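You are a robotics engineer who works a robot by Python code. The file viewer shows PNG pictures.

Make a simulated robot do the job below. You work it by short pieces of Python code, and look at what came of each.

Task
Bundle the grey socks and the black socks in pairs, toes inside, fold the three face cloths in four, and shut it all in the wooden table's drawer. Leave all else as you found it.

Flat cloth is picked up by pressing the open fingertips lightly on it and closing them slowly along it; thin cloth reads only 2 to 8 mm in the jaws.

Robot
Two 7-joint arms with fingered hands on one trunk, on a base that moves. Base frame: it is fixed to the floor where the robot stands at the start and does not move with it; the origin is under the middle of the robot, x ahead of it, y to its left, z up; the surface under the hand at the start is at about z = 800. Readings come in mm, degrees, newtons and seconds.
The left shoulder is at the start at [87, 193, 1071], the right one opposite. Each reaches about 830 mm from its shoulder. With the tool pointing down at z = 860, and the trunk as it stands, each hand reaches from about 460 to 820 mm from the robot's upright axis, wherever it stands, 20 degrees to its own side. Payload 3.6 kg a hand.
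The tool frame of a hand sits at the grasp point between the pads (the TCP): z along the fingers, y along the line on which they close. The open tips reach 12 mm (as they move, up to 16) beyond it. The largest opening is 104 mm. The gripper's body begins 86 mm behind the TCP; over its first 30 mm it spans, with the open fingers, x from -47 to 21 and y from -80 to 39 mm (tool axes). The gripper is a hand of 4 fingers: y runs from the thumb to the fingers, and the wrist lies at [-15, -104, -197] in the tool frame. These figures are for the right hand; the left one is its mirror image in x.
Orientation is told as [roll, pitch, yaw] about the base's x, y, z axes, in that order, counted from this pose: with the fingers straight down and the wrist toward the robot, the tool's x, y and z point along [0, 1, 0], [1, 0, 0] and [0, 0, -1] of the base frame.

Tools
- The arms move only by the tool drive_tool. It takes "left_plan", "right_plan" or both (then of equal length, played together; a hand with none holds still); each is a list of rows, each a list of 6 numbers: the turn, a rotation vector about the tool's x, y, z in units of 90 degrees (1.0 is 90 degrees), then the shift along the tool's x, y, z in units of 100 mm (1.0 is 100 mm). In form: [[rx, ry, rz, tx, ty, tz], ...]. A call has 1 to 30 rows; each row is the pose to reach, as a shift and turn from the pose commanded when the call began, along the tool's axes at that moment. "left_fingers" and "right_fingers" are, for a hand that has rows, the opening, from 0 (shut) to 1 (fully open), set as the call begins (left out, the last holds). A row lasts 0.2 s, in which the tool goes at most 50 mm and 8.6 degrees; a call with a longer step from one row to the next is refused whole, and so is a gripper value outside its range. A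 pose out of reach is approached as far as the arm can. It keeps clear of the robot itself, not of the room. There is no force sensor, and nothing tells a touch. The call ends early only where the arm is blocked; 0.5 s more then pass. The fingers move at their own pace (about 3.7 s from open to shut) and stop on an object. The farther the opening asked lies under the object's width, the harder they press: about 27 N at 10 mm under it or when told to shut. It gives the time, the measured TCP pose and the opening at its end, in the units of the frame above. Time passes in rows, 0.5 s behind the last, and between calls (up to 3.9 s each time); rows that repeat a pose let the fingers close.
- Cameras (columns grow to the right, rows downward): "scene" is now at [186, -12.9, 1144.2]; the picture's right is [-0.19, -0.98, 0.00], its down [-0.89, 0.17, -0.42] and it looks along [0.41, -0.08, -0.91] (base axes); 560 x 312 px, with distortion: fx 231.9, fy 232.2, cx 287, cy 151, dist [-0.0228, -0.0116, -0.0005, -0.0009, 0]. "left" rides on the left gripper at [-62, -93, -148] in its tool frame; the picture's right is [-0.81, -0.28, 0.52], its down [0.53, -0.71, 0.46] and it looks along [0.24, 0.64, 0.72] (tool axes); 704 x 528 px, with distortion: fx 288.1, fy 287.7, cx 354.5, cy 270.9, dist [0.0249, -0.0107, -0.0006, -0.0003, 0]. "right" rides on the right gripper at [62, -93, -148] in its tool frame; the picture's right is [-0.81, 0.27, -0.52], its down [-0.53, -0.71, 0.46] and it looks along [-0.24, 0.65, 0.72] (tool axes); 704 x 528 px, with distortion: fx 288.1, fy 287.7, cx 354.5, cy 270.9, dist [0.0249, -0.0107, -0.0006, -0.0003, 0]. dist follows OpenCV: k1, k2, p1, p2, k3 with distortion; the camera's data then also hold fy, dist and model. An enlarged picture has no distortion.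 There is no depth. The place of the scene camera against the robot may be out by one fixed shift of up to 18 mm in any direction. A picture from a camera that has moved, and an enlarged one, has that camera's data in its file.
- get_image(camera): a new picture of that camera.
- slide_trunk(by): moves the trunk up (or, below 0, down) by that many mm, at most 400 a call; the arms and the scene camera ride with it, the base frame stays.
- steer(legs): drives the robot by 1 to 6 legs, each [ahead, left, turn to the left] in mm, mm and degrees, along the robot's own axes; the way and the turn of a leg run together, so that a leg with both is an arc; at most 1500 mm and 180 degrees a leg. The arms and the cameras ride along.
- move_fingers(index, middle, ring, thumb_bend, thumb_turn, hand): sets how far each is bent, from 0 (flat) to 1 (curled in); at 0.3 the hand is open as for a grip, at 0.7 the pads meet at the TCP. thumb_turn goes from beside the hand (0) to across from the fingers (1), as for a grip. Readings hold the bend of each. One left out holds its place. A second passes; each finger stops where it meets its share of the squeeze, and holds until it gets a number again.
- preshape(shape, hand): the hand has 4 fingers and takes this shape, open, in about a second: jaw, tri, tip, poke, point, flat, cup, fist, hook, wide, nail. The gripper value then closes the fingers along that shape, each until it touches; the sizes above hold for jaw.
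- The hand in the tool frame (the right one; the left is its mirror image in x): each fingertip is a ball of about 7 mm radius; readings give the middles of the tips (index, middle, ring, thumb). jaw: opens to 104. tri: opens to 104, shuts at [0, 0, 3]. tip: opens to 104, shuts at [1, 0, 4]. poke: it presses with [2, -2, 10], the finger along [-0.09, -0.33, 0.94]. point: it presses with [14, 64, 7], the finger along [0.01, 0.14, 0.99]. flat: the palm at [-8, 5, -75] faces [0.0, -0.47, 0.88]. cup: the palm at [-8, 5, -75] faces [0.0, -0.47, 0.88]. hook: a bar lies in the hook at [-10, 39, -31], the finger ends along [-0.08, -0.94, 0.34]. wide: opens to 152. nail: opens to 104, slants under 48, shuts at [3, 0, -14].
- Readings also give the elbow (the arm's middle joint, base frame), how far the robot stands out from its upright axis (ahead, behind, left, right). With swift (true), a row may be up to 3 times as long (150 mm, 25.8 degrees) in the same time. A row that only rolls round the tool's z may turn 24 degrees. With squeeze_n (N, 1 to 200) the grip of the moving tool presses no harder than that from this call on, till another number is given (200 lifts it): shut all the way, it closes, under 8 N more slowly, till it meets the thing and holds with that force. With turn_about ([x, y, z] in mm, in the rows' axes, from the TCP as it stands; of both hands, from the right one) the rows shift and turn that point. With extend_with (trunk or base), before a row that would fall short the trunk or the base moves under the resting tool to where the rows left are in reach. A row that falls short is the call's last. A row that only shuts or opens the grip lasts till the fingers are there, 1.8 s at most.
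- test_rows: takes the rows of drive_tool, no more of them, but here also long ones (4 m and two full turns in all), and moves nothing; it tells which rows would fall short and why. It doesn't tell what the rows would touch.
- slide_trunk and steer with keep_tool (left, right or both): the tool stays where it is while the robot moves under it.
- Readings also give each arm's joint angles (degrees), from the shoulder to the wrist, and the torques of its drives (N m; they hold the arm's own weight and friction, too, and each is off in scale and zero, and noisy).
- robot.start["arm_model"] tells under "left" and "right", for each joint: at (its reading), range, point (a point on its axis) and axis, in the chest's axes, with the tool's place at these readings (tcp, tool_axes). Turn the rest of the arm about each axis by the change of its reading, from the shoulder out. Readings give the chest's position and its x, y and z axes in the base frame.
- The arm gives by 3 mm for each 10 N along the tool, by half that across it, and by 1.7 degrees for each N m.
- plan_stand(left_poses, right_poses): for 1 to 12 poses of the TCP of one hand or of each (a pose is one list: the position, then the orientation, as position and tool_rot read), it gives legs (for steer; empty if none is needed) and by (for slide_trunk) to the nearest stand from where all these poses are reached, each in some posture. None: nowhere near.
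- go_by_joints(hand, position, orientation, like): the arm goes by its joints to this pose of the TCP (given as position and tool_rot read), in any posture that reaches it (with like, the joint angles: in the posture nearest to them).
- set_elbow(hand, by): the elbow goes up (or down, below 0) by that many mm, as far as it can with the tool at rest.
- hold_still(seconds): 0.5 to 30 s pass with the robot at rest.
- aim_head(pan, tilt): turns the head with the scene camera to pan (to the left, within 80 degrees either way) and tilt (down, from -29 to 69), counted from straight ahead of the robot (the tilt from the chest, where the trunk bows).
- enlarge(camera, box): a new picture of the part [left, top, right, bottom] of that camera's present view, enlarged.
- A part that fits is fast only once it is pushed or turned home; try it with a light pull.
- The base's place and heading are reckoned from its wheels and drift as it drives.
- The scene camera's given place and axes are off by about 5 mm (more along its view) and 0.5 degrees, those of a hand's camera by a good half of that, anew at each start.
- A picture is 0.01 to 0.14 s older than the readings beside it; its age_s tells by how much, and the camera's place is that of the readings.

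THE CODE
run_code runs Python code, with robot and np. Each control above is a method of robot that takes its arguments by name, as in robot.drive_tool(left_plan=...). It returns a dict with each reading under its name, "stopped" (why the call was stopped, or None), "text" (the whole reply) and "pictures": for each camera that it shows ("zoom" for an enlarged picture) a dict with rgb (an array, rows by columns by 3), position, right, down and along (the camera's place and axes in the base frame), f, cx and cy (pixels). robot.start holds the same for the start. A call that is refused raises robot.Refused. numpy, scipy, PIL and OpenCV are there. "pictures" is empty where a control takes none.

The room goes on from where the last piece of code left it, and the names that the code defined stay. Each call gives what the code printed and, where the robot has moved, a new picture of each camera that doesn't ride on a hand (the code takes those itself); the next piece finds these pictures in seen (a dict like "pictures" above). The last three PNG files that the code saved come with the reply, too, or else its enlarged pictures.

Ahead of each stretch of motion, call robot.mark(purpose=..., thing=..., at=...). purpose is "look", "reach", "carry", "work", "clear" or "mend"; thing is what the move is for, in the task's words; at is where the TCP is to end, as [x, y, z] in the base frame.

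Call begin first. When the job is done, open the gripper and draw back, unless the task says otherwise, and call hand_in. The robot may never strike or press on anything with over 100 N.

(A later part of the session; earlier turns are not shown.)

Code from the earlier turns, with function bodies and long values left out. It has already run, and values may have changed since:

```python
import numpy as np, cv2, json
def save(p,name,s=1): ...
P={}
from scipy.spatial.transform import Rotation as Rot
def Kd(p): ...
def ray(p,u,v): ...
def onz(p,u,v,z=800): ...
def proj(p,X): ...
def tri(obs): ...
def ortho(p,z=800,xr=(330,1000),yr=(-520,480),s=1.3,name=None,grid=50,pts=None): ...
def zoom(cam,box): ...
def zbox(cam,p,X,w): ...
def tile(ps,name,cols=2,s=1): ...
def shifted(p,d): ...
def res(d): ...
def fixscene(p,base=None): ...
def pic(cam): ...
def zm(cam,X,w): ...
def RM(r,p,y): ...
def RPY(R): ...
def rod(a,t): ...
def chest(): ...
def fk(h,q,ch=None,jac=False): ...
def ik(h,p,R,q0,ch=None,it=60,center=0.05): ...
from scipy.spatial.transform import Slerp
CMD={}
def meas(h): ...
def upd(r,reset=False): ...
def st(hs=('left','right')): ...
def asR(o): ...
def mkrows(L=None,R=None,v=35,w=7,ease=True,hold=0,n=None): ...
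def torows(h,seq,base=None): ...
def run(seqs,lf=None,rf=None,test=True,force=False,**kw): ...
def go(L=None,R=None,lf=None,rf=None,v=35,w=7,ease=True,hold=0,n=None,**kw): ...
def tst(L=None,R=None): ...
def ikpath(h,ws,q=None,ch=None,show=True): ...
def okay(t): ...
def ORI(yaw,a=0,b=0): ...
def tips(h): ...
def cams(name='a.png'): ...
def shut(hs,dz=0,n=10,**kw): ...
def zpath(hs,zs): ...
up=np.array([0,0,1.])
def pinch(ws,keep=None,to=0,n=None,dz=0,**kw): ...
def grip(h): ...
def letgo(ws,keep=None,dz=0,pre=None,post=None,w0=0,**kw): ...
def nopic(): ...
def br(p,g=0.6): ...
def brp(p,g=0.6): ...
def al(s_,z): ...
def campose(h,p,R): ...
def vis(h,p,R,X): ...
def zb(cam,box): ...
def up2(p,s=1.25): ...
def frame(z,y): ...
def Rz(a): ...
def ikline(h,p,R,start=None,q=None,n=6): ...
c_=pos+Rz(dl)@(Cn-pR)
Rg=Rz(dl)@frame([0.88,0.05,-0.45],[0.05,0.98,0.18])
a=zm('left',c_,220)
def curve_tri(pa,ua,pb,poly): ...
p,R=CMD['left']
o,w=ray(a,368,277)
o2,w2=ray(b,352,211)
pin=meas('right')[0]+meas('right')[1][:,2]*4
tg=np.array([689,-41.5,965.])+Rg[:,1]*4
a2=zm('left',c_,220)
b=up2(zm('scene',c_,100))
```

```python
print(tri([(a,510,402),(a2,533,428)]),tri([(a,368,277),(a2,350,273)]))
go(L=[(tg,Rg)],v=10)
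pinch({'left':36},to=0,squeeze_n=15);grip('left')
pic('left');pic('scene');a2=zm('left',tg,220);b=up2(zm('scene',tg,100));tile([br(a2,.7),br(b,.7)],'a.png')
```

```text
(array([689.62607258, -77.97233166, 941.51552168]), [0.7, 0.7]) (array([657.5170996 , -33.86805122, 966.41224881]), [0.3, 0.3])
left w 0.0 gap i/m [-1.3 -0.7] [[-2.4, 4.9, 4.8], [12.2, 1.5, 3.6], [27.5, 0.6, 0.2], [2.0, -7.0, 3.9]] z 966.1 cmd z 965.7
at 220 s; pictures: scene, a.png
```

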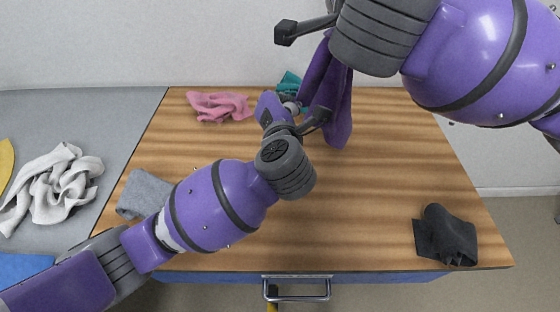

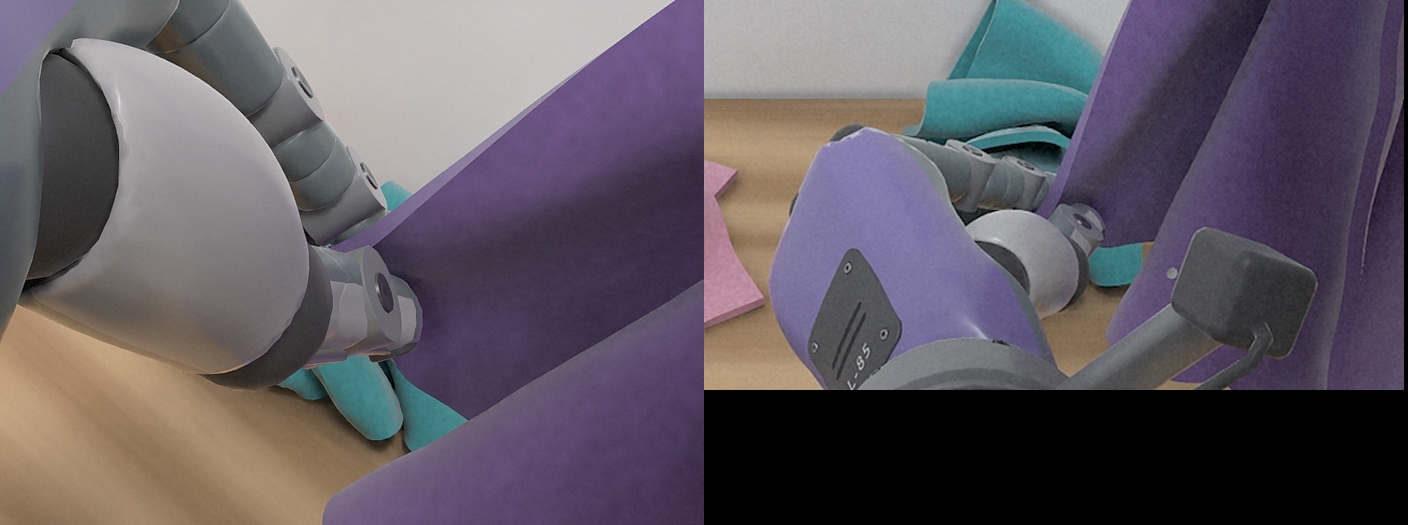

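```python
def slerp(A,B_,t): return Slerp([0,1],Rot.from_matrix(np.array([A,B_])))(t).as_matrix()
def swing(L1,R1,RL1,RR1,n=5):
    """both hands to new poses, their separation turning at steady length"""
    (L0,RL0),(R0_,RR0)=CMD['left'],CMD['right'];L1=np.array(L1,float);R1=np.array(R1,float)
    d0,d1=L0-R0_,L1-R1;Lw=[];Rw=[]
    for t in np.linspace(0,1,n+1)[1:]:
        d=d0/np.linalg.norm(d0)*(1-t)+d1/np.linalg.norm(d1)*t;d*=((1-t)*np.linalg.norm(d0)+t*np.linalg.norm(d1))/np.linalg.norm(d)
        m=(L0+R0_)/2*(1-t)+(L1+R1)/2*t
        Lw.append((m+d/2,slerp(RL0,RL1,t)));Rw.append((m-d/2,slerp(RR0,RR1,t)))
    return Lw,Rw
Lw,Rw=swing([690,10,1085],[704,-168,1085],ORI(-20,-25),ORI(25,-30))
tst(Lw,Rw)
robot.mark(purpose="work", thing="spread the purple face cloth", at=[690,10,1085])
go(L=Lw,R=Rw,v=25,w=7);st();grip('left');grip('right')
pic('left');pic('right');pic('scene');b=up2(zb('scene',[200,10,420,190]));tile([br(P['left'],.8),br(P['right'],.8),br(b,.7)],'a.png')
```

```text
every row is in reach
left fingertips at the last pose, as now bent (base frame): [[695.0, 5.0, 1082.0], [697.0, 20.0, 1082.0], [700.0, 36.0, 1084.0], [685.0, 14.0, 1078.0]]
right fingertips at the last pose, as now bent (base frame): [[706.0, -160.0, 1083.0], [716.0, -175.0, 1084.0], [712.0, -194.0, 1084.0], [702.0, -169.0, 1081.0]]
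L [689.5, 9.0, 1085.3] [-0.1, -25.0, -20.3] w 0.0 cmd [ 690.   10. 1085.] q [102, 42, -66, 119, 40, -66, 53]
R [704.1, -166.7, 1086.2] [0.5, -30.1, 24.8] w 0.0 cmd [ 704. -168. 1085.] q [99, 61, -65, 124, 40, -52, 53]
left w 0.0 gap i/m [0.3 1.2] [[-2.1, 6.1, 4.8], [11.8, -0.1, 3.7], [27.5, 0.6, 0.2], [-1.1, -8.1, 4.0]] z 1085.3 cmd z 1085.0
right w 0.0 gap i/m [-5.4  1.9] [[5.7, 2.9, 3.9], [-12.2, 5.2, 4.1], [-27.5, -4.0, -0.9], [0.7, -4.1, 3.4]] z 1086.2 cmd z 1085.0
at 225 s; pictures: scene, a.png
```

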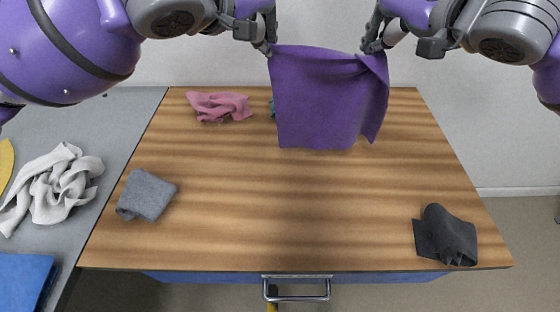

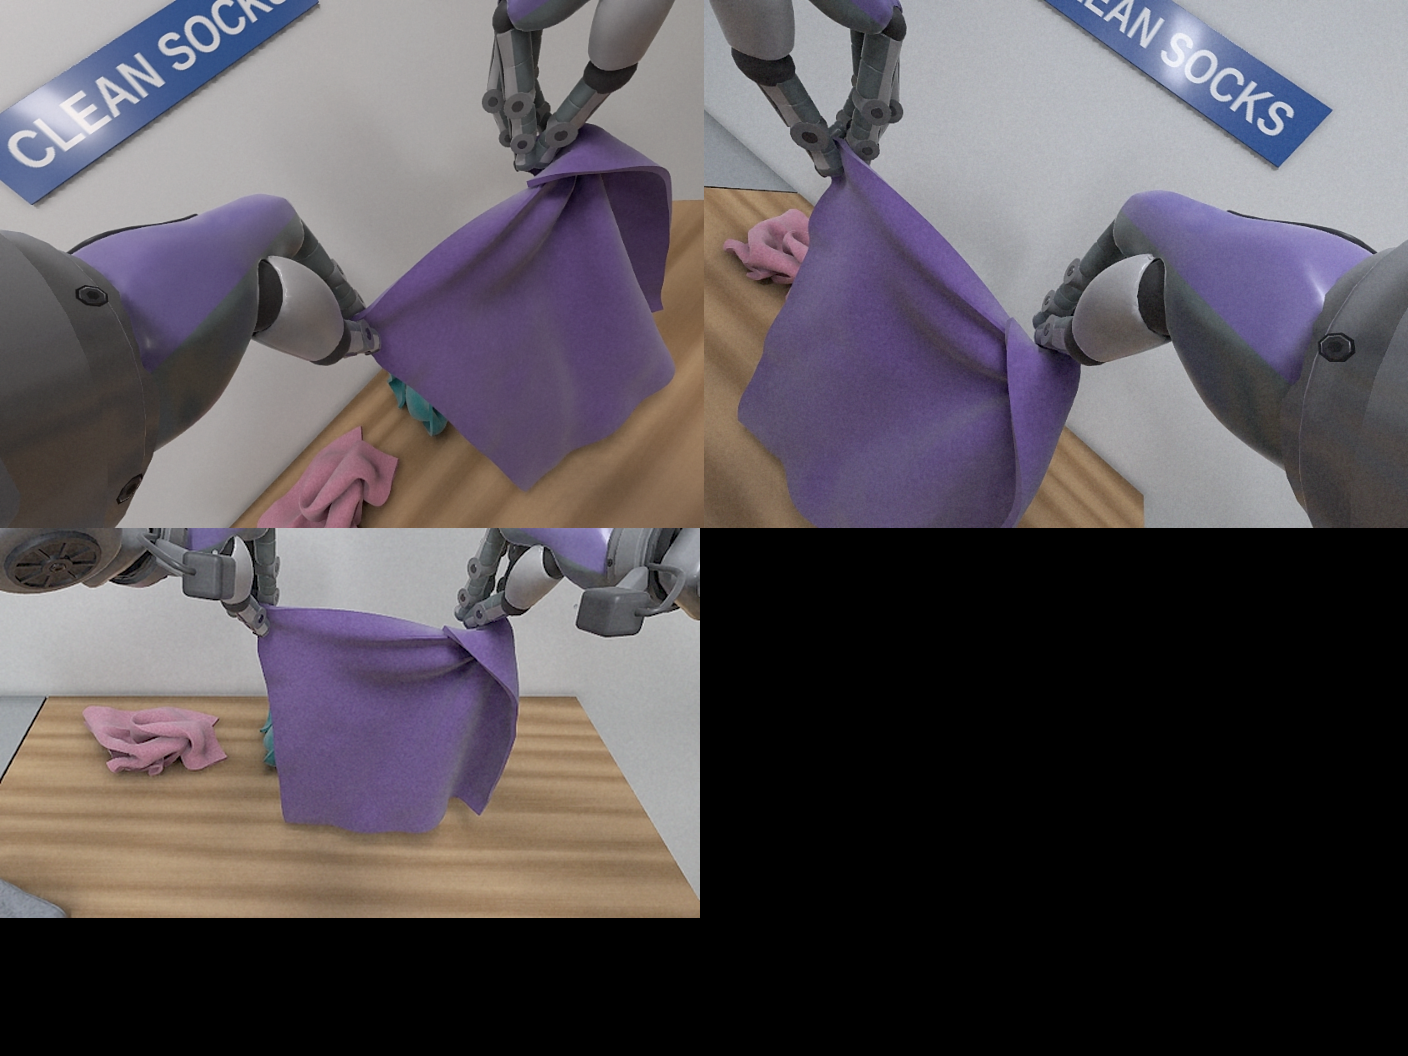

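```python
Lw,Rw=swing([715,-40,1160],[705,-135,1020],ORI(-15,-25),ORI(15,-40),n=3)
RgR=frame([0.80,0.35,-0.48],[0.45,-0.87,0.15]);print(RPY(RgR))
tst(Lw+[Lw[-1]],Rw+[([610,-210,985],slerp(ORI(15,-40),RgR,0.5))])
robot.mark(purpose="reach", thing="corner of the purple face cloth", at=[690,-100,915])
go(L=Lw,R=Rw,v=25)
letgo({'right':36},post=dict(R=[([660,-175,1015],slerp(ORI(15,-40),RgR,0.15)),([610,-210,985],slerp(ORI(15,-40),RgR,0.5))],v=25));st();grip('left')
pic('left');pic('right');pic('scene');b=up2(zb('scene',[200,20,420,190]));tile([br(P['left'],.8),br(P['right'],.8),br(b,.7)],'a.png')
```

```text
[ 60.87347124  -8.24153511 -61.80395738]
right hand would fall short: row 4 (row 4: joint 4 at its end (1 is at the shoulder); short by 9.0 mm and 3.0 degrees; the last pose is in reach with the trunk moved by 50.0 mm; with extend_with the robot looks for a place from which the rows are in reach)
left fingertips at the last pose, as now bent (base frame): [[722.0, -44.0, 1158.0], [720.0, -28.0, 1156.0], [723.0, -13.0, 1159.0], [709.0, -39.0, 1153.0]]
right fingertips at the last pose, as now bent (base frame): [[615.0, -205.0, 988.0], [616.0, -220.0, 979.0], [603.0, -231.0, 970.0], [609.0, -206.0, 982.0]]
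TEST: right hand would fall short: row 15, 16 (row 15: joint 4 at its end (1 is at the shoulder); short by 13.0 mm and 6.0 degrees; the last pose is in reach with the trunk moved by 50.0 mm; with extend_with the robot looks for a place from which the rows are in reach)
right fingertips at the last pose, as now bent (base frame): [[617.0, -205.0, 988.0], [616.0, -221.0, 979.0], [604.0, -231.0, 970.0], [610.0, -207.0, 982.0]]
Traceback (most recent call last):
  File "code77", line 7, in <module>
    letgo({'right':36},post=dict(R=[([660,-175,1015],slerp(ORI(15,-40),RgR,0.15)),([610,-210,985],slerp(ORI(15,-40),RgR,0.5))],v=25));st();grip('left')
    ~~~~~^^^^^^^^^^^^^^^^^^^^^^^^^^^^^^^^^^^^^^^^^^^^^^^^^^^^^^^^^^^^^^^^^^^^^^^^^^^^^^^^^^^^^^^^^^^^^^^^^^^^^^^^^^^^^^^^^^^^^^^^^^^^
  File "code24", line 15, in letgo
    return run(seq,lf=ws.get('left'),rf=ws.get('right'),**kw)
  File "code11", line 40, in run
    print('TEST:',t['text']);raise RuntimeError('unreachable')
                             ^^^^^^^^^^^^^^^^^^^^^^^^^^^^^^^^^
RuntimeError: unreachable
at 229 s; pictures: scene
```

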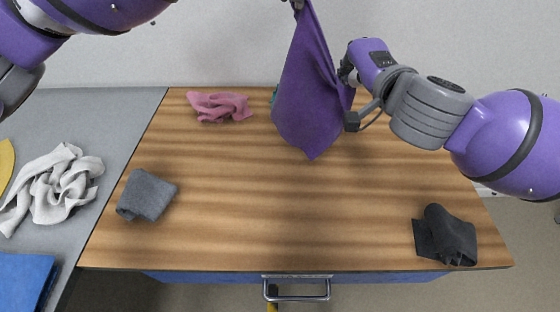

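```python
letgo({'right':36},post=dict(R=[([675,-180,1010],slerp(ORI(15,-40),RgR,0.1)),([655,-215,975],slerp(ORI(15,-40),RgR,0.3))],v=25));st();grip('left')
pic('left');pic('right');pic('scene');b=up2(zb('scene',[200,20,420,190]));tile([br(P['left'],.8),br(P['right'],.8),br(b,.7)],'a.png')
```

```text
L [715.1, -40.0, 1159.7] [0.0, -25.0, -15.0] w 0.0 cmd [ 715.  -40. 1160.] q [113, 28, -65, 108, 42, -78, 56]
R [655.5, -214.8, 975.3] [25.1, -38.8, -14.3] w 35.5 cmd [ 655. -215.  975.] q [62, 66, -63, 136, -20, -64, 107]
left w 0.0 gap i/m [0.3 1.2] [[-2.1, 6.1, 4.8], [11.8, -0.1, 3.7], [27.5, 0.6, 0.2], [-1.1, -8.1, 4.0]] z 1159.7 cmd z 1160.0
at 238 s; pictures: scene, a.png
```

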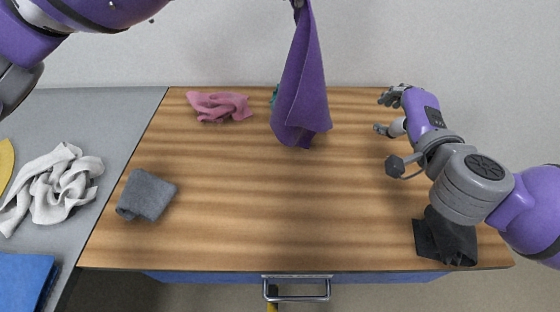

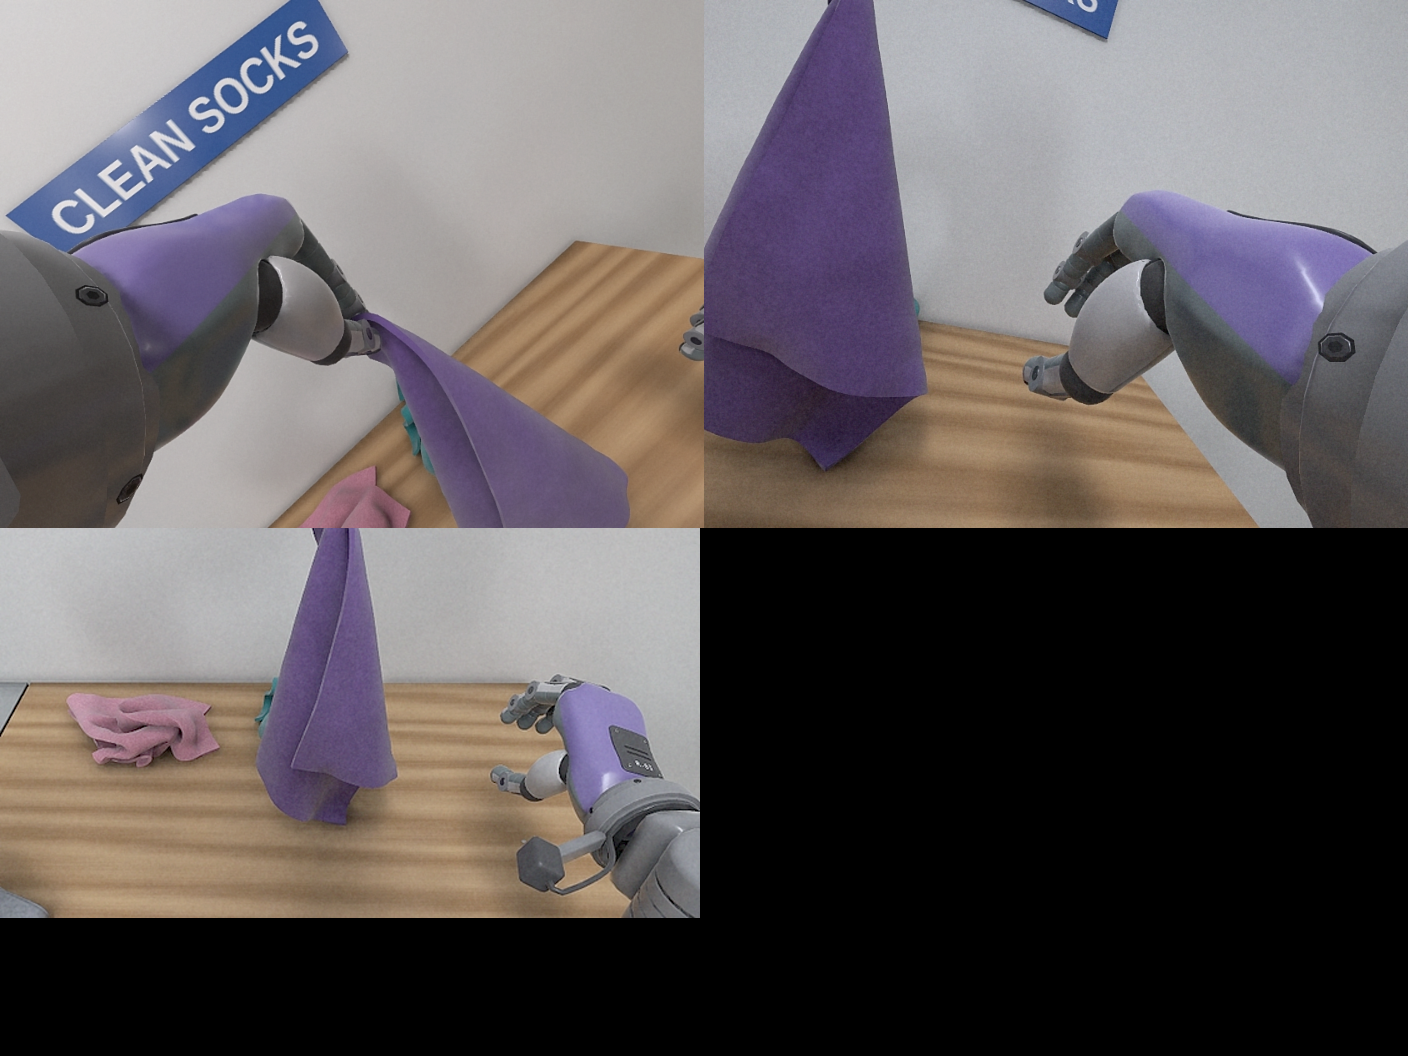

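```python
a=zb('right',[0,250,260,500]);b=up2(zb('scene',[260,85,360,160]));c=zb('left',[420,380,680,528]);tile([br(a,.6),br(b,.6),br(c,.6)],'a.png')
```

```text
at 239 s; pictures: a.png
```

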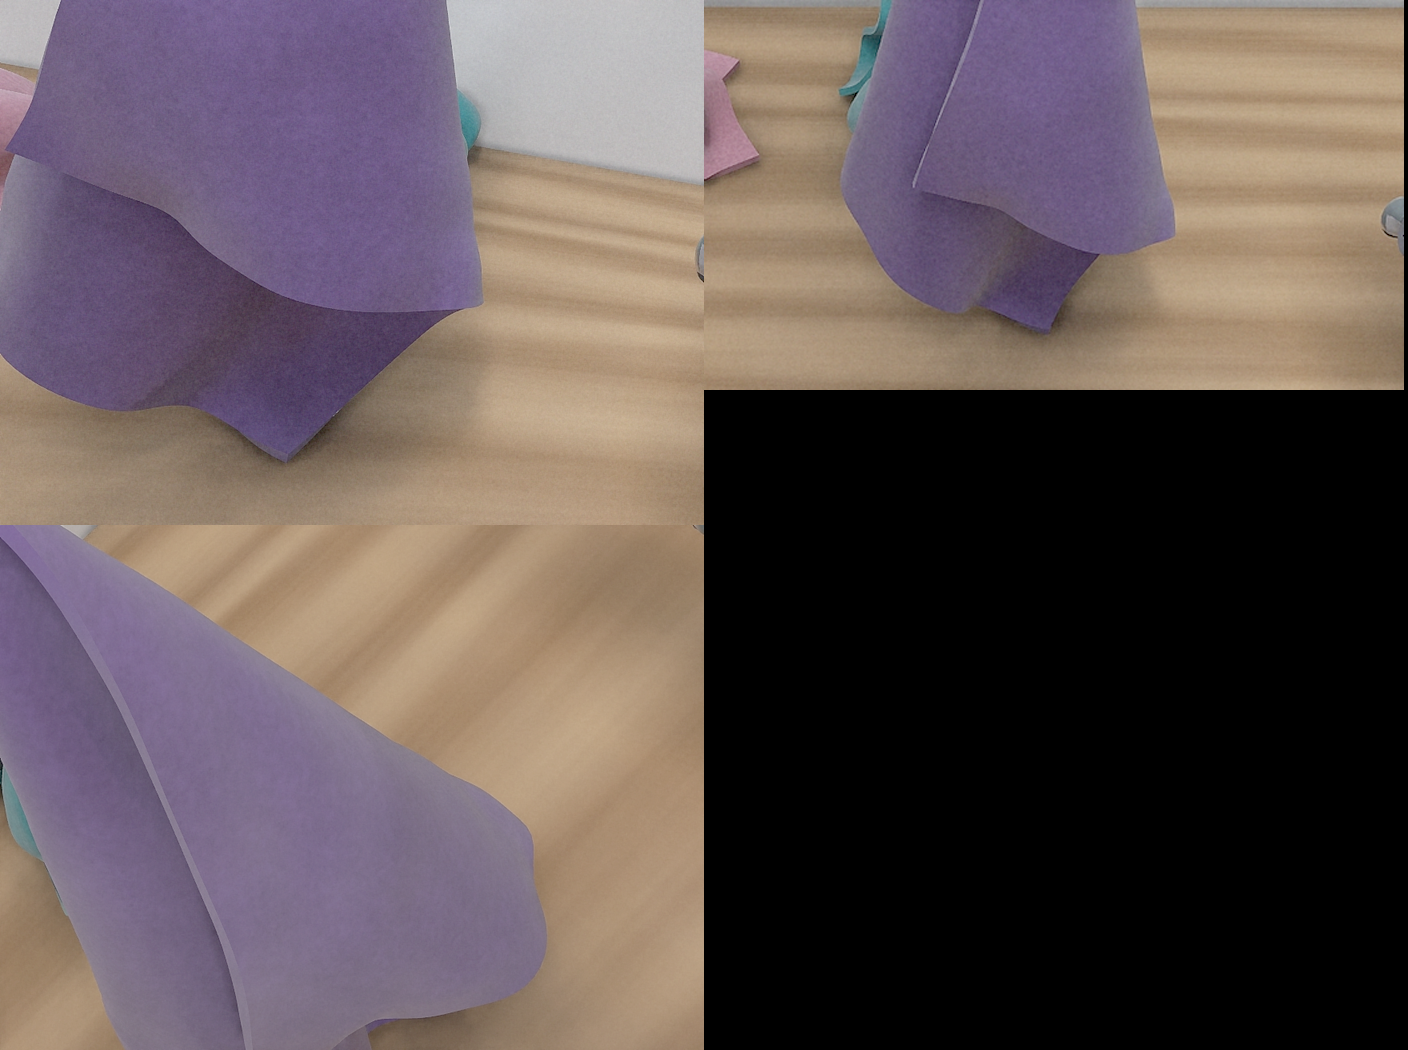

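```python
C2,e=tri([(a,8,150),(b,211,187)]);print(C2,e,np.linalg.norm(C2-meas('left')[0]))
print('hem bottom',tri([(a,170,213),(b,300,209)]),tri([(a,482,303),(b,470,236)]),'low corner',tri([(a,286,460),(b,344,332)]))
print('hem up',curve_tri(a,(58,5),b,[(211,187),(240,100),(278,0)]))
for u in[(5,355),(60,395),(140,410)]:print('inner',curve_tri(a,u,b,[(138,195),(160,245),(185,285),(240,312),(270,308),(300,312)]))
nopic()
```

```text
[662.63859422 -13.25945731 928.90781969] [1.4, 1.4] 238.1854030209491
hem bottom (array([664.72628398, -52.14853023, 917.1149369 ]), [1.3, 1.3]) (array([ 696.37805389, -134.31068997,  878.14913687]), [0.8, 0.8]) low corner (array([690.52978103, -79.39801501, 805.64191862]), [1.2, 1.2])
hem up (array([660.7, -24. , 972.6]), 0.3)
inner (array([667.5,  -8.7, 856.1]), 0.0)
inner (array([664.3, -26.7, 848.1]), 0.1)
inner (array([697.2, -24.4, 810.2]), 0.2)
at 239 s; pictures: n.png
```

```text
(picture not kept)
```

```python
W=[([700,-55,1178],ORI(-55,-25)),([680,-65,1178],ORI(-100,-25))];tst(L=W)
go(L=W,v=20,w=6,hold=4);st()
pic('left');pic('right');pic('scene');b=up2(zb('scene',[220,20,420,190]));tile([br(P['left'],.8),br(P['right'],.7),br(b,.7)],'a.png')
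```

```text
every row is in reach
left fingertips at the last pose, as now bent (base frame): [[677.0, -72.0, 1176.0], [691.0, -68.0, 1174.0], [707.0, -70.0, 1177.0], [680.0, -59.0, 1171.0]]
L [680.4, -64.4, 1178.0] [0.1, -24.9, -99.8] w 0.0 cmd [ 680.  -65. 1178.] q [113, 13, -48, 53, 117, -91, -57]
R [654.8, -214.8, 975.5] [24.9, -38.8, -14.2] w 35.5 cmd [ 655. -215.  975.] q [62, 66, -63, 136, -20, -64, 107]
at 245 s; pictures: scene, a.png
```

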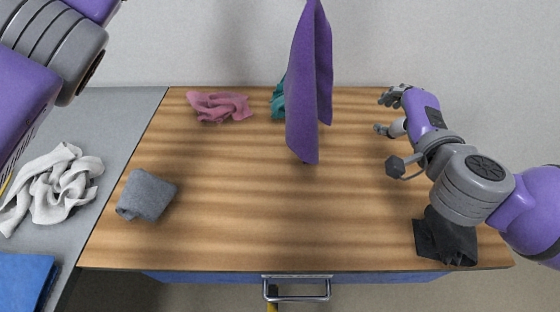

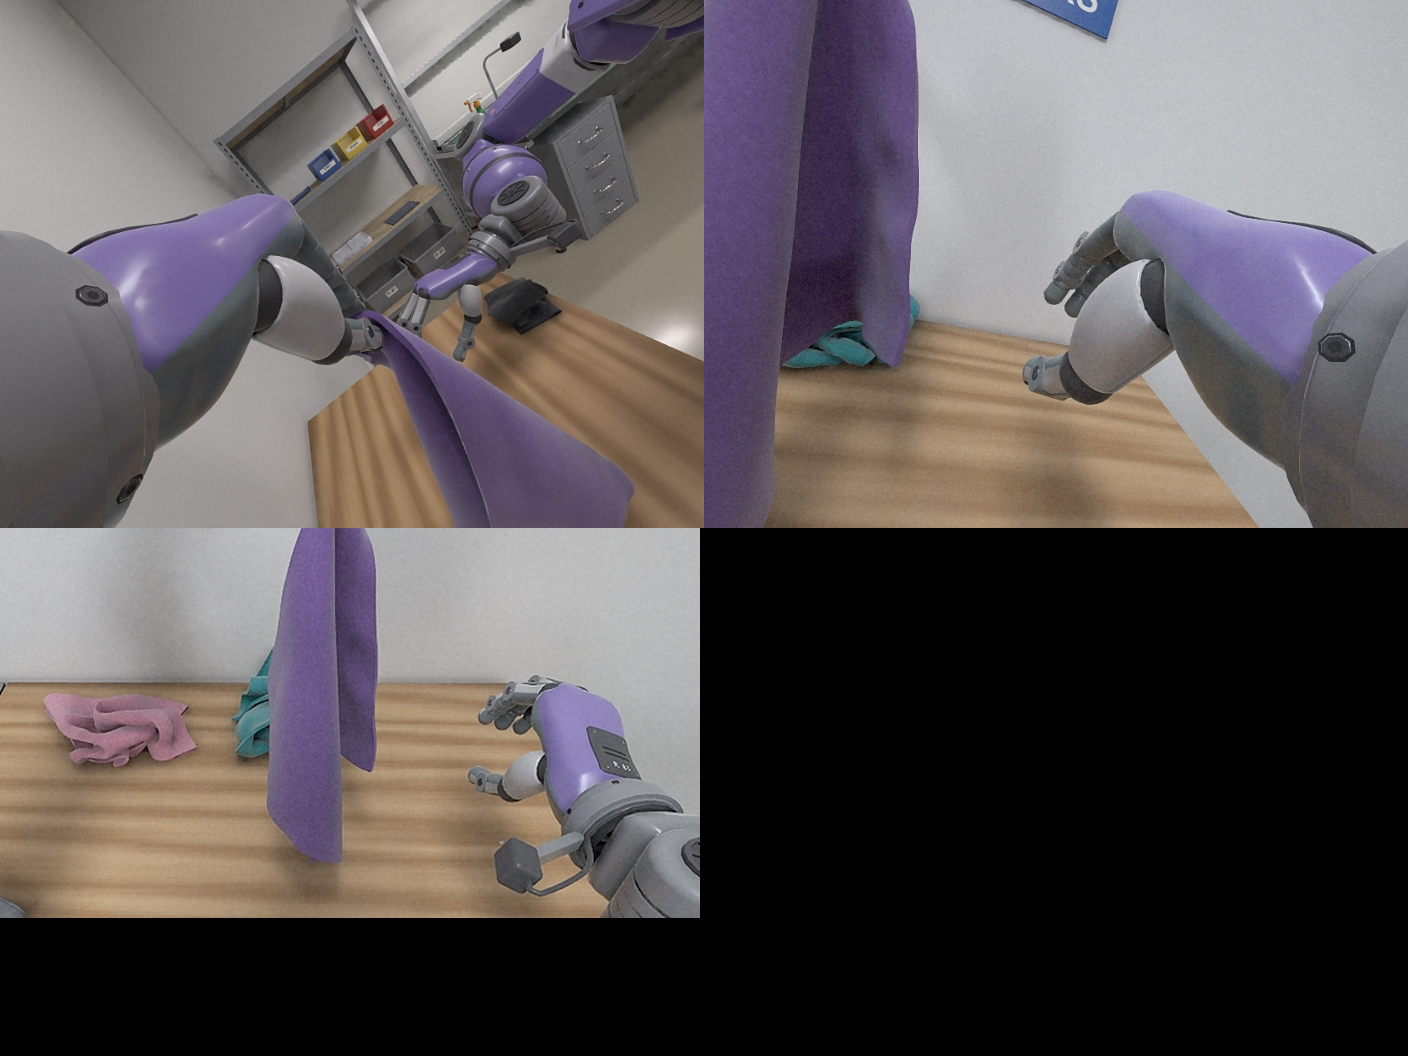

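```python
a=zb('right',[60,230,260,380]);b=up2(zb('scene',[280,80,370,135]));tile([br(a,.6),br(b,.6)],'a.png')
```

```text
at 246 s; pictures: a.png
```

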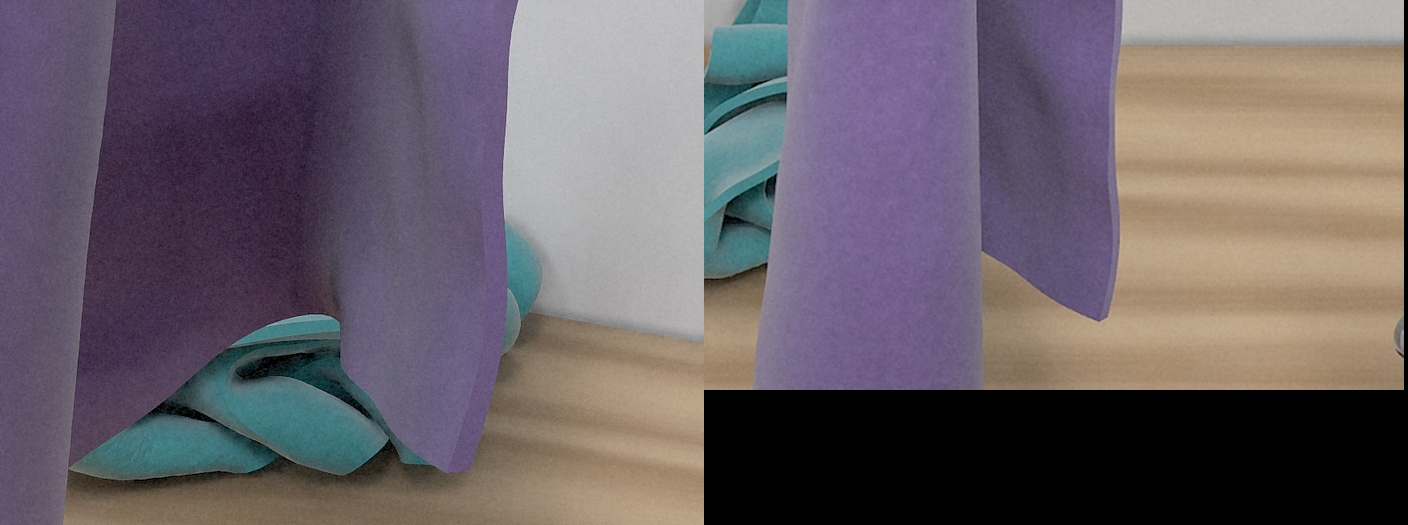

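```python
C4,e=tri([(a,458,471),(b,398,320)]);print(C4,e,np.linalg.norm(C4-meas('left')[0]))
hb=[(398,320),(350,297),(315,272),(278,252)];hu=[(402,318),(412,240),(408,150),(413,60),(417,0)]
for u in[(400,440),(345,370)]:print('bottom',curve_tri(a,u,b,hb))
for u in[(488,370),(495,250),(498,100)]:print('up',curve_tri(a,u,b,hu))
nopic()
```

```text
[ 666.16657921 -122.69789085  921.7167885 ] [1.0, 1.0] 263.21534689799677
bottom (array([ 647.6, -119.2,  938.6]), 1.6)
bottom (array([ 661.7, -102.1,  939. ]), 0.0)
up (array([ 668.7, -123.3,  940.7]), 0.2)
up (array([ 668.8, -120.6,  964.1]), 0.2)
up (array([ 669.8, -116. ,  991. ]), 0.1)
at 246 s; pictures: n.png
```

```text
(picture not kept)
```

```python
print(onz(b,278,252,918),onz(b,350,297,920))
e1=np.array([0.05,0.1,0.99]);e2=onz(b,315,272,919)-C4;e2/=np.linalg.norm(e2);print(e2)
n_=np.cross(e2,e1);n_/=np.linalg.norm(n_);print(n_)
Rg=frame(e2*0.9-e1*0.44,n_);tg=C4+e1*17+e2*17-Rg[:,2]*4;print(tg,RPY(Rg))
W=[(tg-Rg[:,2]*75,slerp(CMD['right'][1],Rg,0.8)),(tg-Rg[:,2]*38,Rg)]
ikpath('right',W+[(tg,Rg)])
go(R=W,v=20)
pic('right');pic('scene');a2=zm('right',C4,240);b2=up2(zm('scene',C4,100));tile([br(a2,.6),br(b2,.6)],'a.png');print(proj(a2,[C4,tg+Rg[:,2]*4]),proj(b2,[C4,tg+Rg[:,2]*4]))
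```

```text
[700.80653756 -85.2042405  918.        ] [ 678.72950109 -108.44502444  920.        ]
[ 0.69564932  0.71429169 -0.07654676]
[ 0.71779789 -0.69542125  0.03399215]
[ 676.39933667 -111.27709263  939.28596322] [ 59.30869702  -1.94798212 -44.09286547]
r [631.0, -157.0, 978.0] [55.0, -10.0, -40.0] err 0 margin 4 [36, 37, -31, 140, -13, -75, 108] elbow [286.0, -427.0, 936.0]
r [653.0, -134.0, 959.0] [59.0, -2.0, -44.0] err 0 margin 11 [30, 16, -21, 133, -13, -69, 97] elbow [256.0, -330.0, 886.0]
r [676.0, -111.0, 939.0] [59.0, -2.0, -44.0] err 0 margin 19 [31, 8, -20, 125, -17, -64, 93] elbow [258.0, -288.0, 879.0]
[[353.23416271 264.25769692]
 [262.55508532 230.19400773]] [[353.89908325 200.09172675]
 [316.25532858 135.22797227]]
at 248 s; pictures: scene, a.png
```

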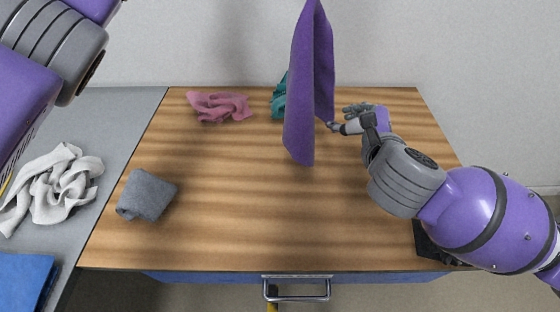

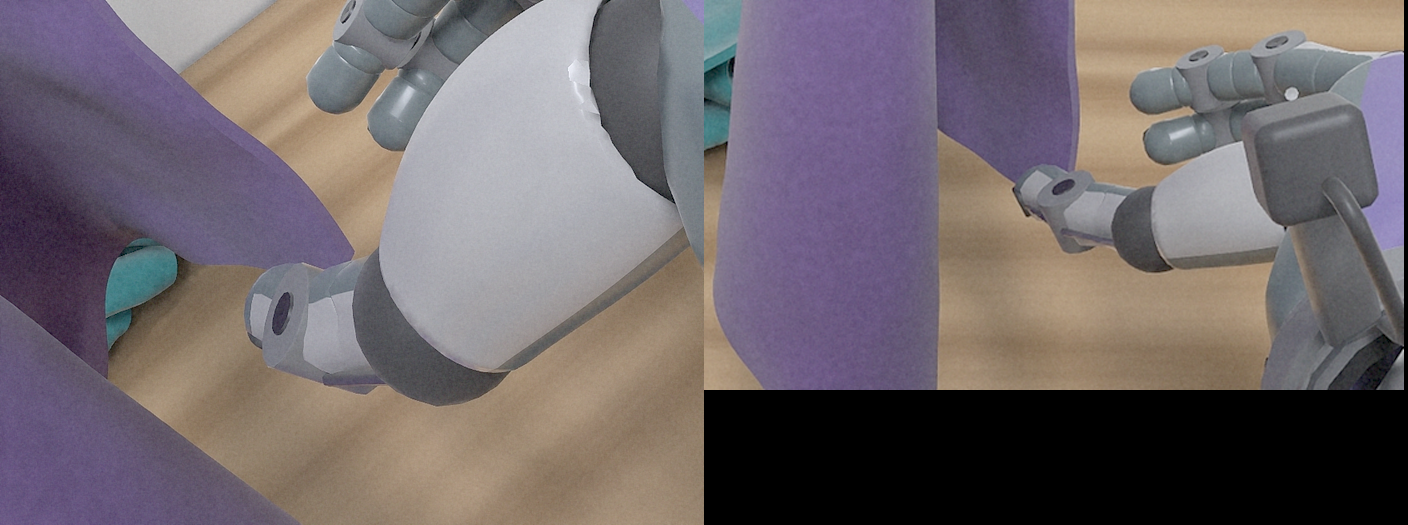

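```python
go(R=[(tg+up*2,Rg)],v=12)
pinch({'right':36},to=0,squeeze_n=15);grip('right')
print(np.linalg.norm(CMD['left'][0]-CMD['right'][0]))
oLf=frame([0.05,-0.72,-0.69],[-0.8,-0.4,0.42])
Lw,Rw=swing([600,20,1095],[618,-212,1095],oLf,ORI(25,-25))
tst(Lw,Rw);ikpath('left',Lw);ikpath('right',Rw);
pic('right');save(brp(zm('right',tg,260)),'a.png',0.7)
```

```text
right w 0.0 gap i/m [3.7 3.7] [[2.0, 6.5, 4.4], [-11.6, 3.9, 4.7], [-27.2, 0.6, -0.1], [-1.8, -10.8, 3.4]] z 941.9 cmd z 941.3
241.2220331695397
every row is in reach
left fingertips at the last pose, as now bent (base frame): [[594.0, 14.0, 1094.0], [608.0, 13.0, 1099.0], [616.0, 5.0, 1111.0], [604.0, 22.0, 1088.0]]
right fingertips at the last pose, as now bent (base frame): [[624.0, -207.0, 1094.0], [628.0, -219.0, 1093.0], [629.0, -236.0, 1096.0], [612.0, -217.0, 1088.0]]
l [664.0, -41.0, 1176.0] [8.0, -27.0, -110.0] err 0 margin 19 [107, 15, -39, 59, 115, -96, -64] elbow [476.0, 213.0, 1159.0]
l [647.0, -13.0, 1163.0] [17.0, -28.0, -121.0] err 0 margin 16 [102, 19, -36, 64, 119, -99, -72] elbow [465.0, 235.0, 1137.0]
l [631.0, 9.0, 1140.0] [25.0, -28.0, -131.0] err 0 margin 14 [97, 23, -35, 69, 123, -101, -83] elbow [452.0, 255.0, 1113.0]
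l [615.0, 19.0, 1115.0] [33.0, -26.0, -142.0] err 0 margin 12 [93, 25, -34, 72, 125, -103, -93] elbow [440.0, 266.0, 1092.0]
l [600.0, 20.0, 1095.0] [41.0, -23.0, -152.0] err 0 margin 10 [89, 26, -35, 75, 127, -105, -104] elbow [431.0, 271.0, 1076.0]
r [665.0, -139.0, 957.0] [51.0, -12.0, -33.0] err 0 margin 13 [44, 39, -36, 131, -6, -68, 106] elbow [317.0, -432.0, 952.0]
r [654.0, -169.0, 984.0] [40.0, -19.0, -21.0] err 0 margin 9 [44, 47, -29, 135, 7, -64, 89] elbow [312.0, -470.0, 983.0]
r [643.0, -195.0, 1022.0] [28.0, -25.0, -7.0] err 0 margin 6 [50, 59, -27, 138, 22, -62, 77] elbow [317.0, -511.0, 1041.0]
r [631.0, -208.0, 1061.0] [14.0, -27.0, 9.0] err 0 margin 4 [61, 69, -30, 140, 38, -60, 62] elbow [322.0, -534.0, 1097.0]
r [618.0, -212.0, 1095.0] [-0.0, -25.0, 25.0] err 0 margin 5 [76, 71, -34, 139, 53, -63, 45] elbow [331.0, -539.0, 1130.0]
at 254 s; pictures: scene, a.png
```

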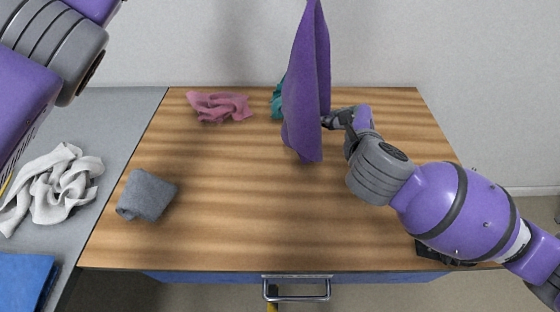

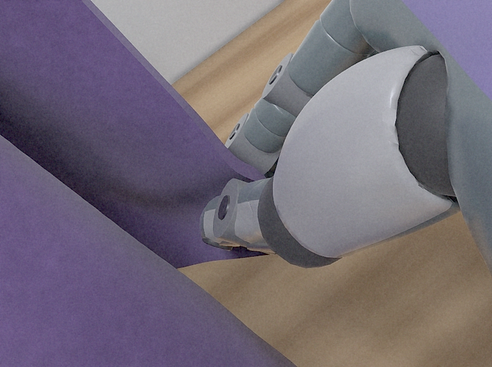

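```python
th=25;u_=Rz(th)@[1,0,0];v_=Rz(th)@[0,1,0]
oLf=Rz(th)@frame([0.0,-0.66,-0.75],[-0.85,-0.38,0.34]);oRf=ORI(th+15,-15)
mid=np.array([600,-150,1100.])
Lw,Rw=swing(mid+v_*116,mid-v_*116,oLf,oRf)
tst(Lw,Rw);ikpath('left',Lw[-1:]);ikpath('right',Rw[-1:]);
robot.mark(purpose="work", thing="spread the purple face cloth", at=np.round(mid).tolist())
go(L=Lw,R=Rw,v=25,w=7,hold=2);st();grip('left');grip('right')
pic('left');pic('right');pic('scene');b=up2(zb('scene',[220,20,500,220]));tile([br(P['left'],.8),br(P['right'],.8),br(b,.7)],'a.png')
```

```text
every row is in reach
left fingertips at the last pose, as now bent (base frame): [[547.0, -52.0, 1098.0], [561.0, -49.0, 1103.0], [572.0, -55.0, 1115.0], [554.0, -41.0, 1093.0]]
right fingertips at the last pose, as now bent (base frame): [[653.0, -249.0, 1097.0], [660.0, -260.0, 1097.0], [666.0, -276.0, 1101.0], [644.0, -262.0, 1094.0]]
l [551.0, -45.0, 1100.0] [37.0, -20.0, -131.0] err 0 margin 35 [81, 32, -33, 109, 113, -79, -76] elbow [399.0, 296.0, 1046.0]
r [649.0, -255.0, 1100.0] [0.0, -15.0, 40.0] err 0 margin 26 [100, 75, -56, 118, 88, -56, 8] elbow [333.0, -543.0, 1173.0]
L [550.6, -45.0, 1099.9] [37.1, -19.8, -130.7] w 0.0 cmd [ 551.   -44.9 1100. ] q [84, 36, -39, 109, 116, -74, -77]
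R [649.5, -254.8, 1100.3] [-0.1, -14.8, 40.2] w 0.0 cmd [ 649.  -255.1 1100. ] q [106, 76, -63, 117, 89, -55, 8]
left w 0.0 gap i/m [-0.1  0.6] [[-1.0, 6.9, 5.0], [10.9, -2.2, 3.1], [27.5, 0.6, 0.2], [-2.9, -6.8, 4.0]] z 1099.9 cmd z 1100.0
right w 0.0 gap i/m [2.5 2.7] [[2.0, 6.5, 4.4], [-11.3, 1.3, 3.2], [-27.2, 0.6, -0.1], [0.9, -9.9, 5.1]] z 1100.3 cmd z 1100.0
at 259 s; pictures: scene, a.png
```

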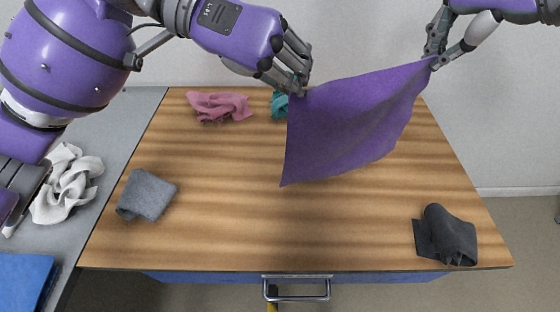

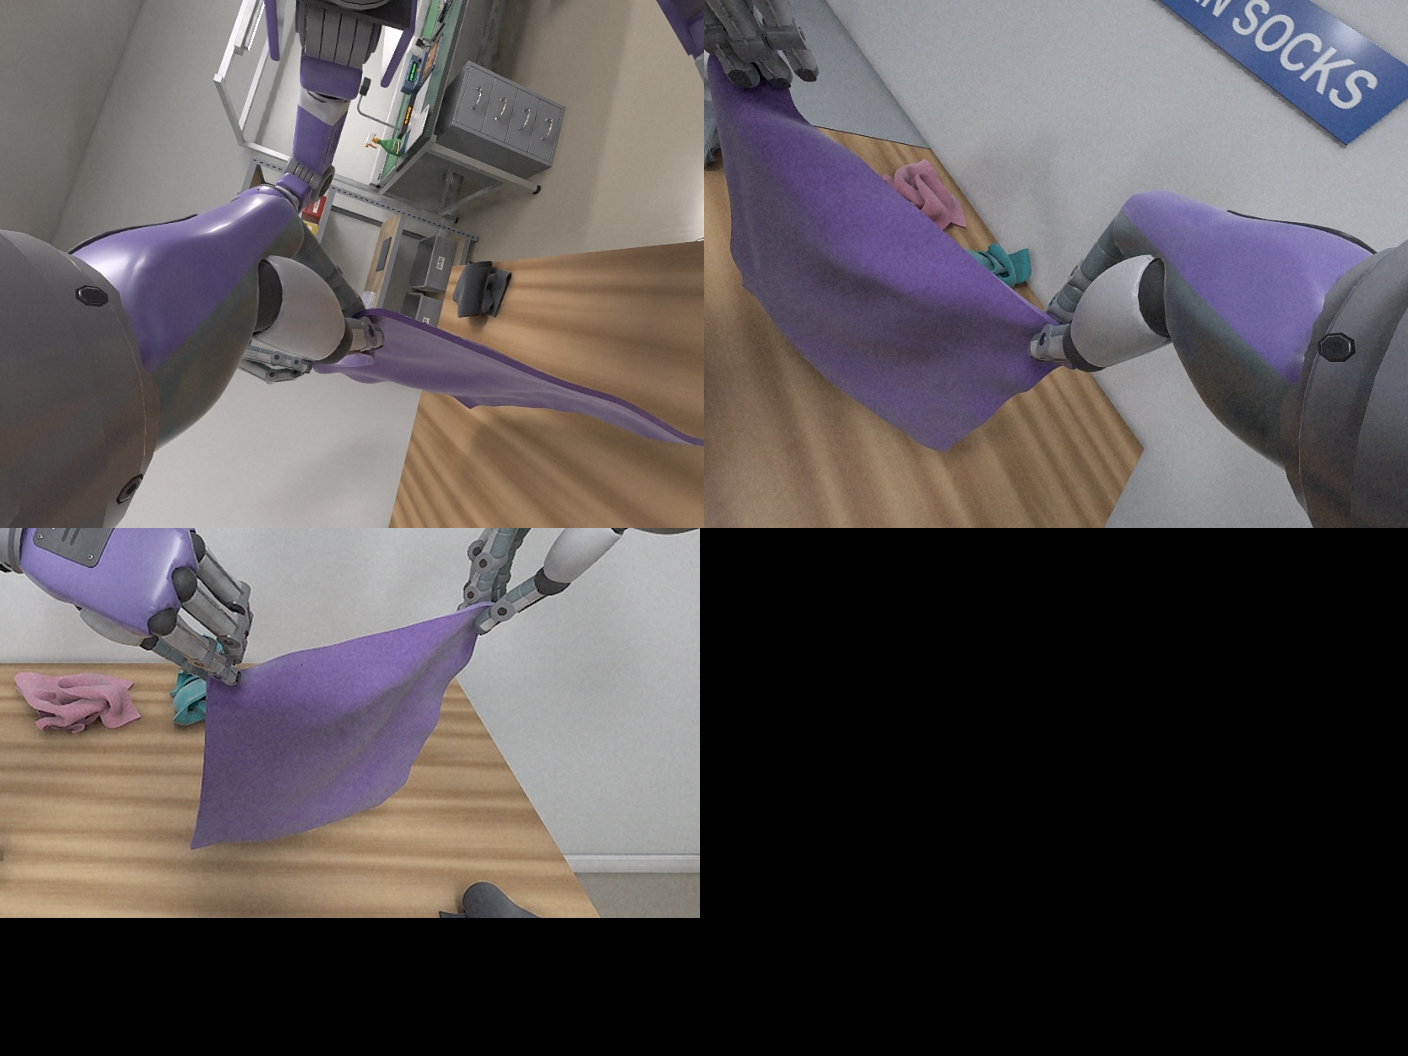

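```python
BL,e=tri([(b,192,320),(P['right'],41,288)]);print(BL,e)
BR,e=tri([(b,405,255),(P['right'],243,452),(P['left'],470,408)]);print(BR,e,np.linalg.norm(BL-BR))
N=np.array([560,-235,0.])
def two(s_,z,hw=116): m=N+u_*s_+up*z;return m+v_*hw,m-v_*hw
oL1=Rz(th)@frame([0.0,-0.66,-0.75],[-0.75,-0.5,0.44]);oL2=Rz(th)@frame([0.15,-0.5,-0.85],[-0.9,-0.42,0.1])
plan=[(-35,1075,oLf,ORI(th+15,-5)),(-25,1045,oLf,ORI(th+15,0)),(60,1000,oL1,ORI(th+15,0)),(165,945,oL1,ORI(th+15,-5)),(130,935,oL1,ORI(th+15,-10)),(70,895,oL2,ORI(th+15,-20)),(20,822,oL2,ORI(th+15,-25))]
Lw=[(two(s_,z)[0],a_) for s_,z,a_,b_ in plan];Rw=[(two(s_,z)[1],b_) for s_,z,a_,b_ in plan]
tst(Lw,Rw);ikpath('left',Lw);ikpath('right',Rw);nopic()
```

```text
[545.31981115 -18.75993379 847.86704072] [1.7, 1.7]
[ 671.92073329 -278.39325946  836.89392655] [13.9, 6.6, 9.5] 289.0634299275234
every row is in reach
left fingertips at the last pose, as now bent (base frame): [[525.0, -128.0, 818.0], [539.0, -127.0, 825.0], [548.0, -136.0, 836.0], [533.0, -116.0, 817.0]]
right fingertips at the last pose, as now bent (base frame): [[632.0, -325.0, 821.0], [636.0, -339.0, 820.0], [644.0, -352.0, 823.0], [620.0, -336.0, 813.0]]
l [479.0, -145.0, 1075.0] [37.0, -20.0, -131.0] err 0 margin 20 [81, 27, -48, 124, 98, -63, -60] elbow [412.0, 268.0, 1037.0]
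l [488.0, -140.0, 1045.0] [37.0, -20.0, -131.0] err 0 margin 22 [77, 28, -48, 122, 97, -63, -66] elbow [398.0, 269.0, 1018.0]
l [565.0, -105.0, 1000.0] [33.0, -26.0, -121.0] err 0 margin 37 [69, 27, -41, 107, 100, -66, -76] elbow [375.0, 266.0, 989.0]
l [661.0, -60.0, 945.0] [33.0, -26.0, -121.0] err 0 margin 37 [72, 19, -34, 76, 103, -78, -99] elbow [400.0, 228.0, 993.0]
l [629.0, -75.0, 935.0] [33.0, -26.0, -121.0] err 0 margin 39 [66, 20, -34, 85, 100, -76, -95] elbow [378.0, 232.0, 973.0]
l [574.0, -100.0, 895.0] [31.0, -5.0, -130.0] err 0 margin 44 [72, 24, -53, 99, 88, -71, -89] elbow [387.0, 251.0, 992.0]
l [529.0, -121.0, 822.0] [31.0, -5.0, -130.0] err 0 margin 42 [64, 25, -60, 102, 81, -62, -91] elbow [355.0, 252.0, 963.0]
r [577.0, -355.0, 1075.0] [0.0, -5.0, 40.0] err 0 margin 24 [100, 93, -59, 120, 104, -60, -9] elbow [240.0, -569.0, 1200.0]
r [586.0, -351.0, 1045.0] [0.0, 0.0, 40.0] err 0 margin 26 [95, 89, -57, 118, 99, -63, -6] elbow [266.0, -565.0, 1190.0]
r [663.0, -315.0, 1000.0] [0.0, 0.0, 40.0] err 0 margin 39 [91, 71, -57, 105, 88, -63, -5] elbow [345.0, -535.0, 1149.0]
r [759.0, -270.0, 945.0] [0.0, -5.0, 40.0] err 0 margin 58 [88, 53, -57, 84, 81, -57, -12] elbow [412.0, -477.0, 1102.0]
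r [727.0, -285.0, 935.0] [0.0, -10.0, 40.0] err 0 margin 50 [78, 61, -51, 94, 82, -49, -12] elbow [370.0, -508.0, 1096.0]
r [672.0, -311.0, 895.0] [0.0, -20.0, 40.0] err 0 margin 40 [55, 74, -45, 104, 93, -24, -24] elbow [298.0, -546.0, 1105.0]
r [627.0, -332.0, 822.0] [-0.0, -25.0, 40.0] err 0 margin 42 [17, 60, -8, 102, 103, -26, -53] elbow [228.0, -525.0, 1026.0]
at 263 s; pictures: scene, n.png
```

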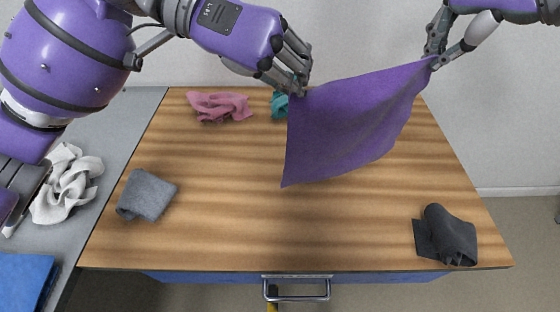

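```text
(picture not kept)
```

```python
plan=[(-20,1085,oLf,ORI(th+15,-8)),(-25,1050,oLf,ORI(th+15,0)),(50,1005,oL1,ORI(th+15,0)),(130,960,oL1,ORI(th+15,-3)),(185,928,oL1,ORI(th+15,-5))]
robot.mark(purpose="work", thing="fold the purple face cloth in half", at=np.round(two(20,822)[1]).tolist())
go(L=[(two(s_,z,118)[0],a_) for s_,z,a_,b_ in plan],R=[(two(s_,z,118)[1],b_) for s_,z,a_,b_ in plan],v=22);grip('left');grip('right')
pic('left');pic('right');pic('scene');b=up2(zb('scene',[260,90,520,250]));tile([br(P['left'],.8),br(P['right'],.8),br(b,.7)],'a.png')
```

```text
left w 0.0 gap i/m [-0.1  0.6] [[-1.0, 6.9, 5.0], [10.9, -2.2, 3.1], [27.5, 0.6, 0.2], [-2.9, -6.8, 4.0]] z 928.0 cmd z 928.0
right w 0.0 gap i/m [2.5 2.7] [[2.0, 6.5, 4.4], [-11.3, 1.3, 3.2], [-27.2, 0.6, -0.1], [0.9, -9.9, 5.1]] z 928.9 cmd z 928.0
at 268 s; pictures: scene, a.png
```

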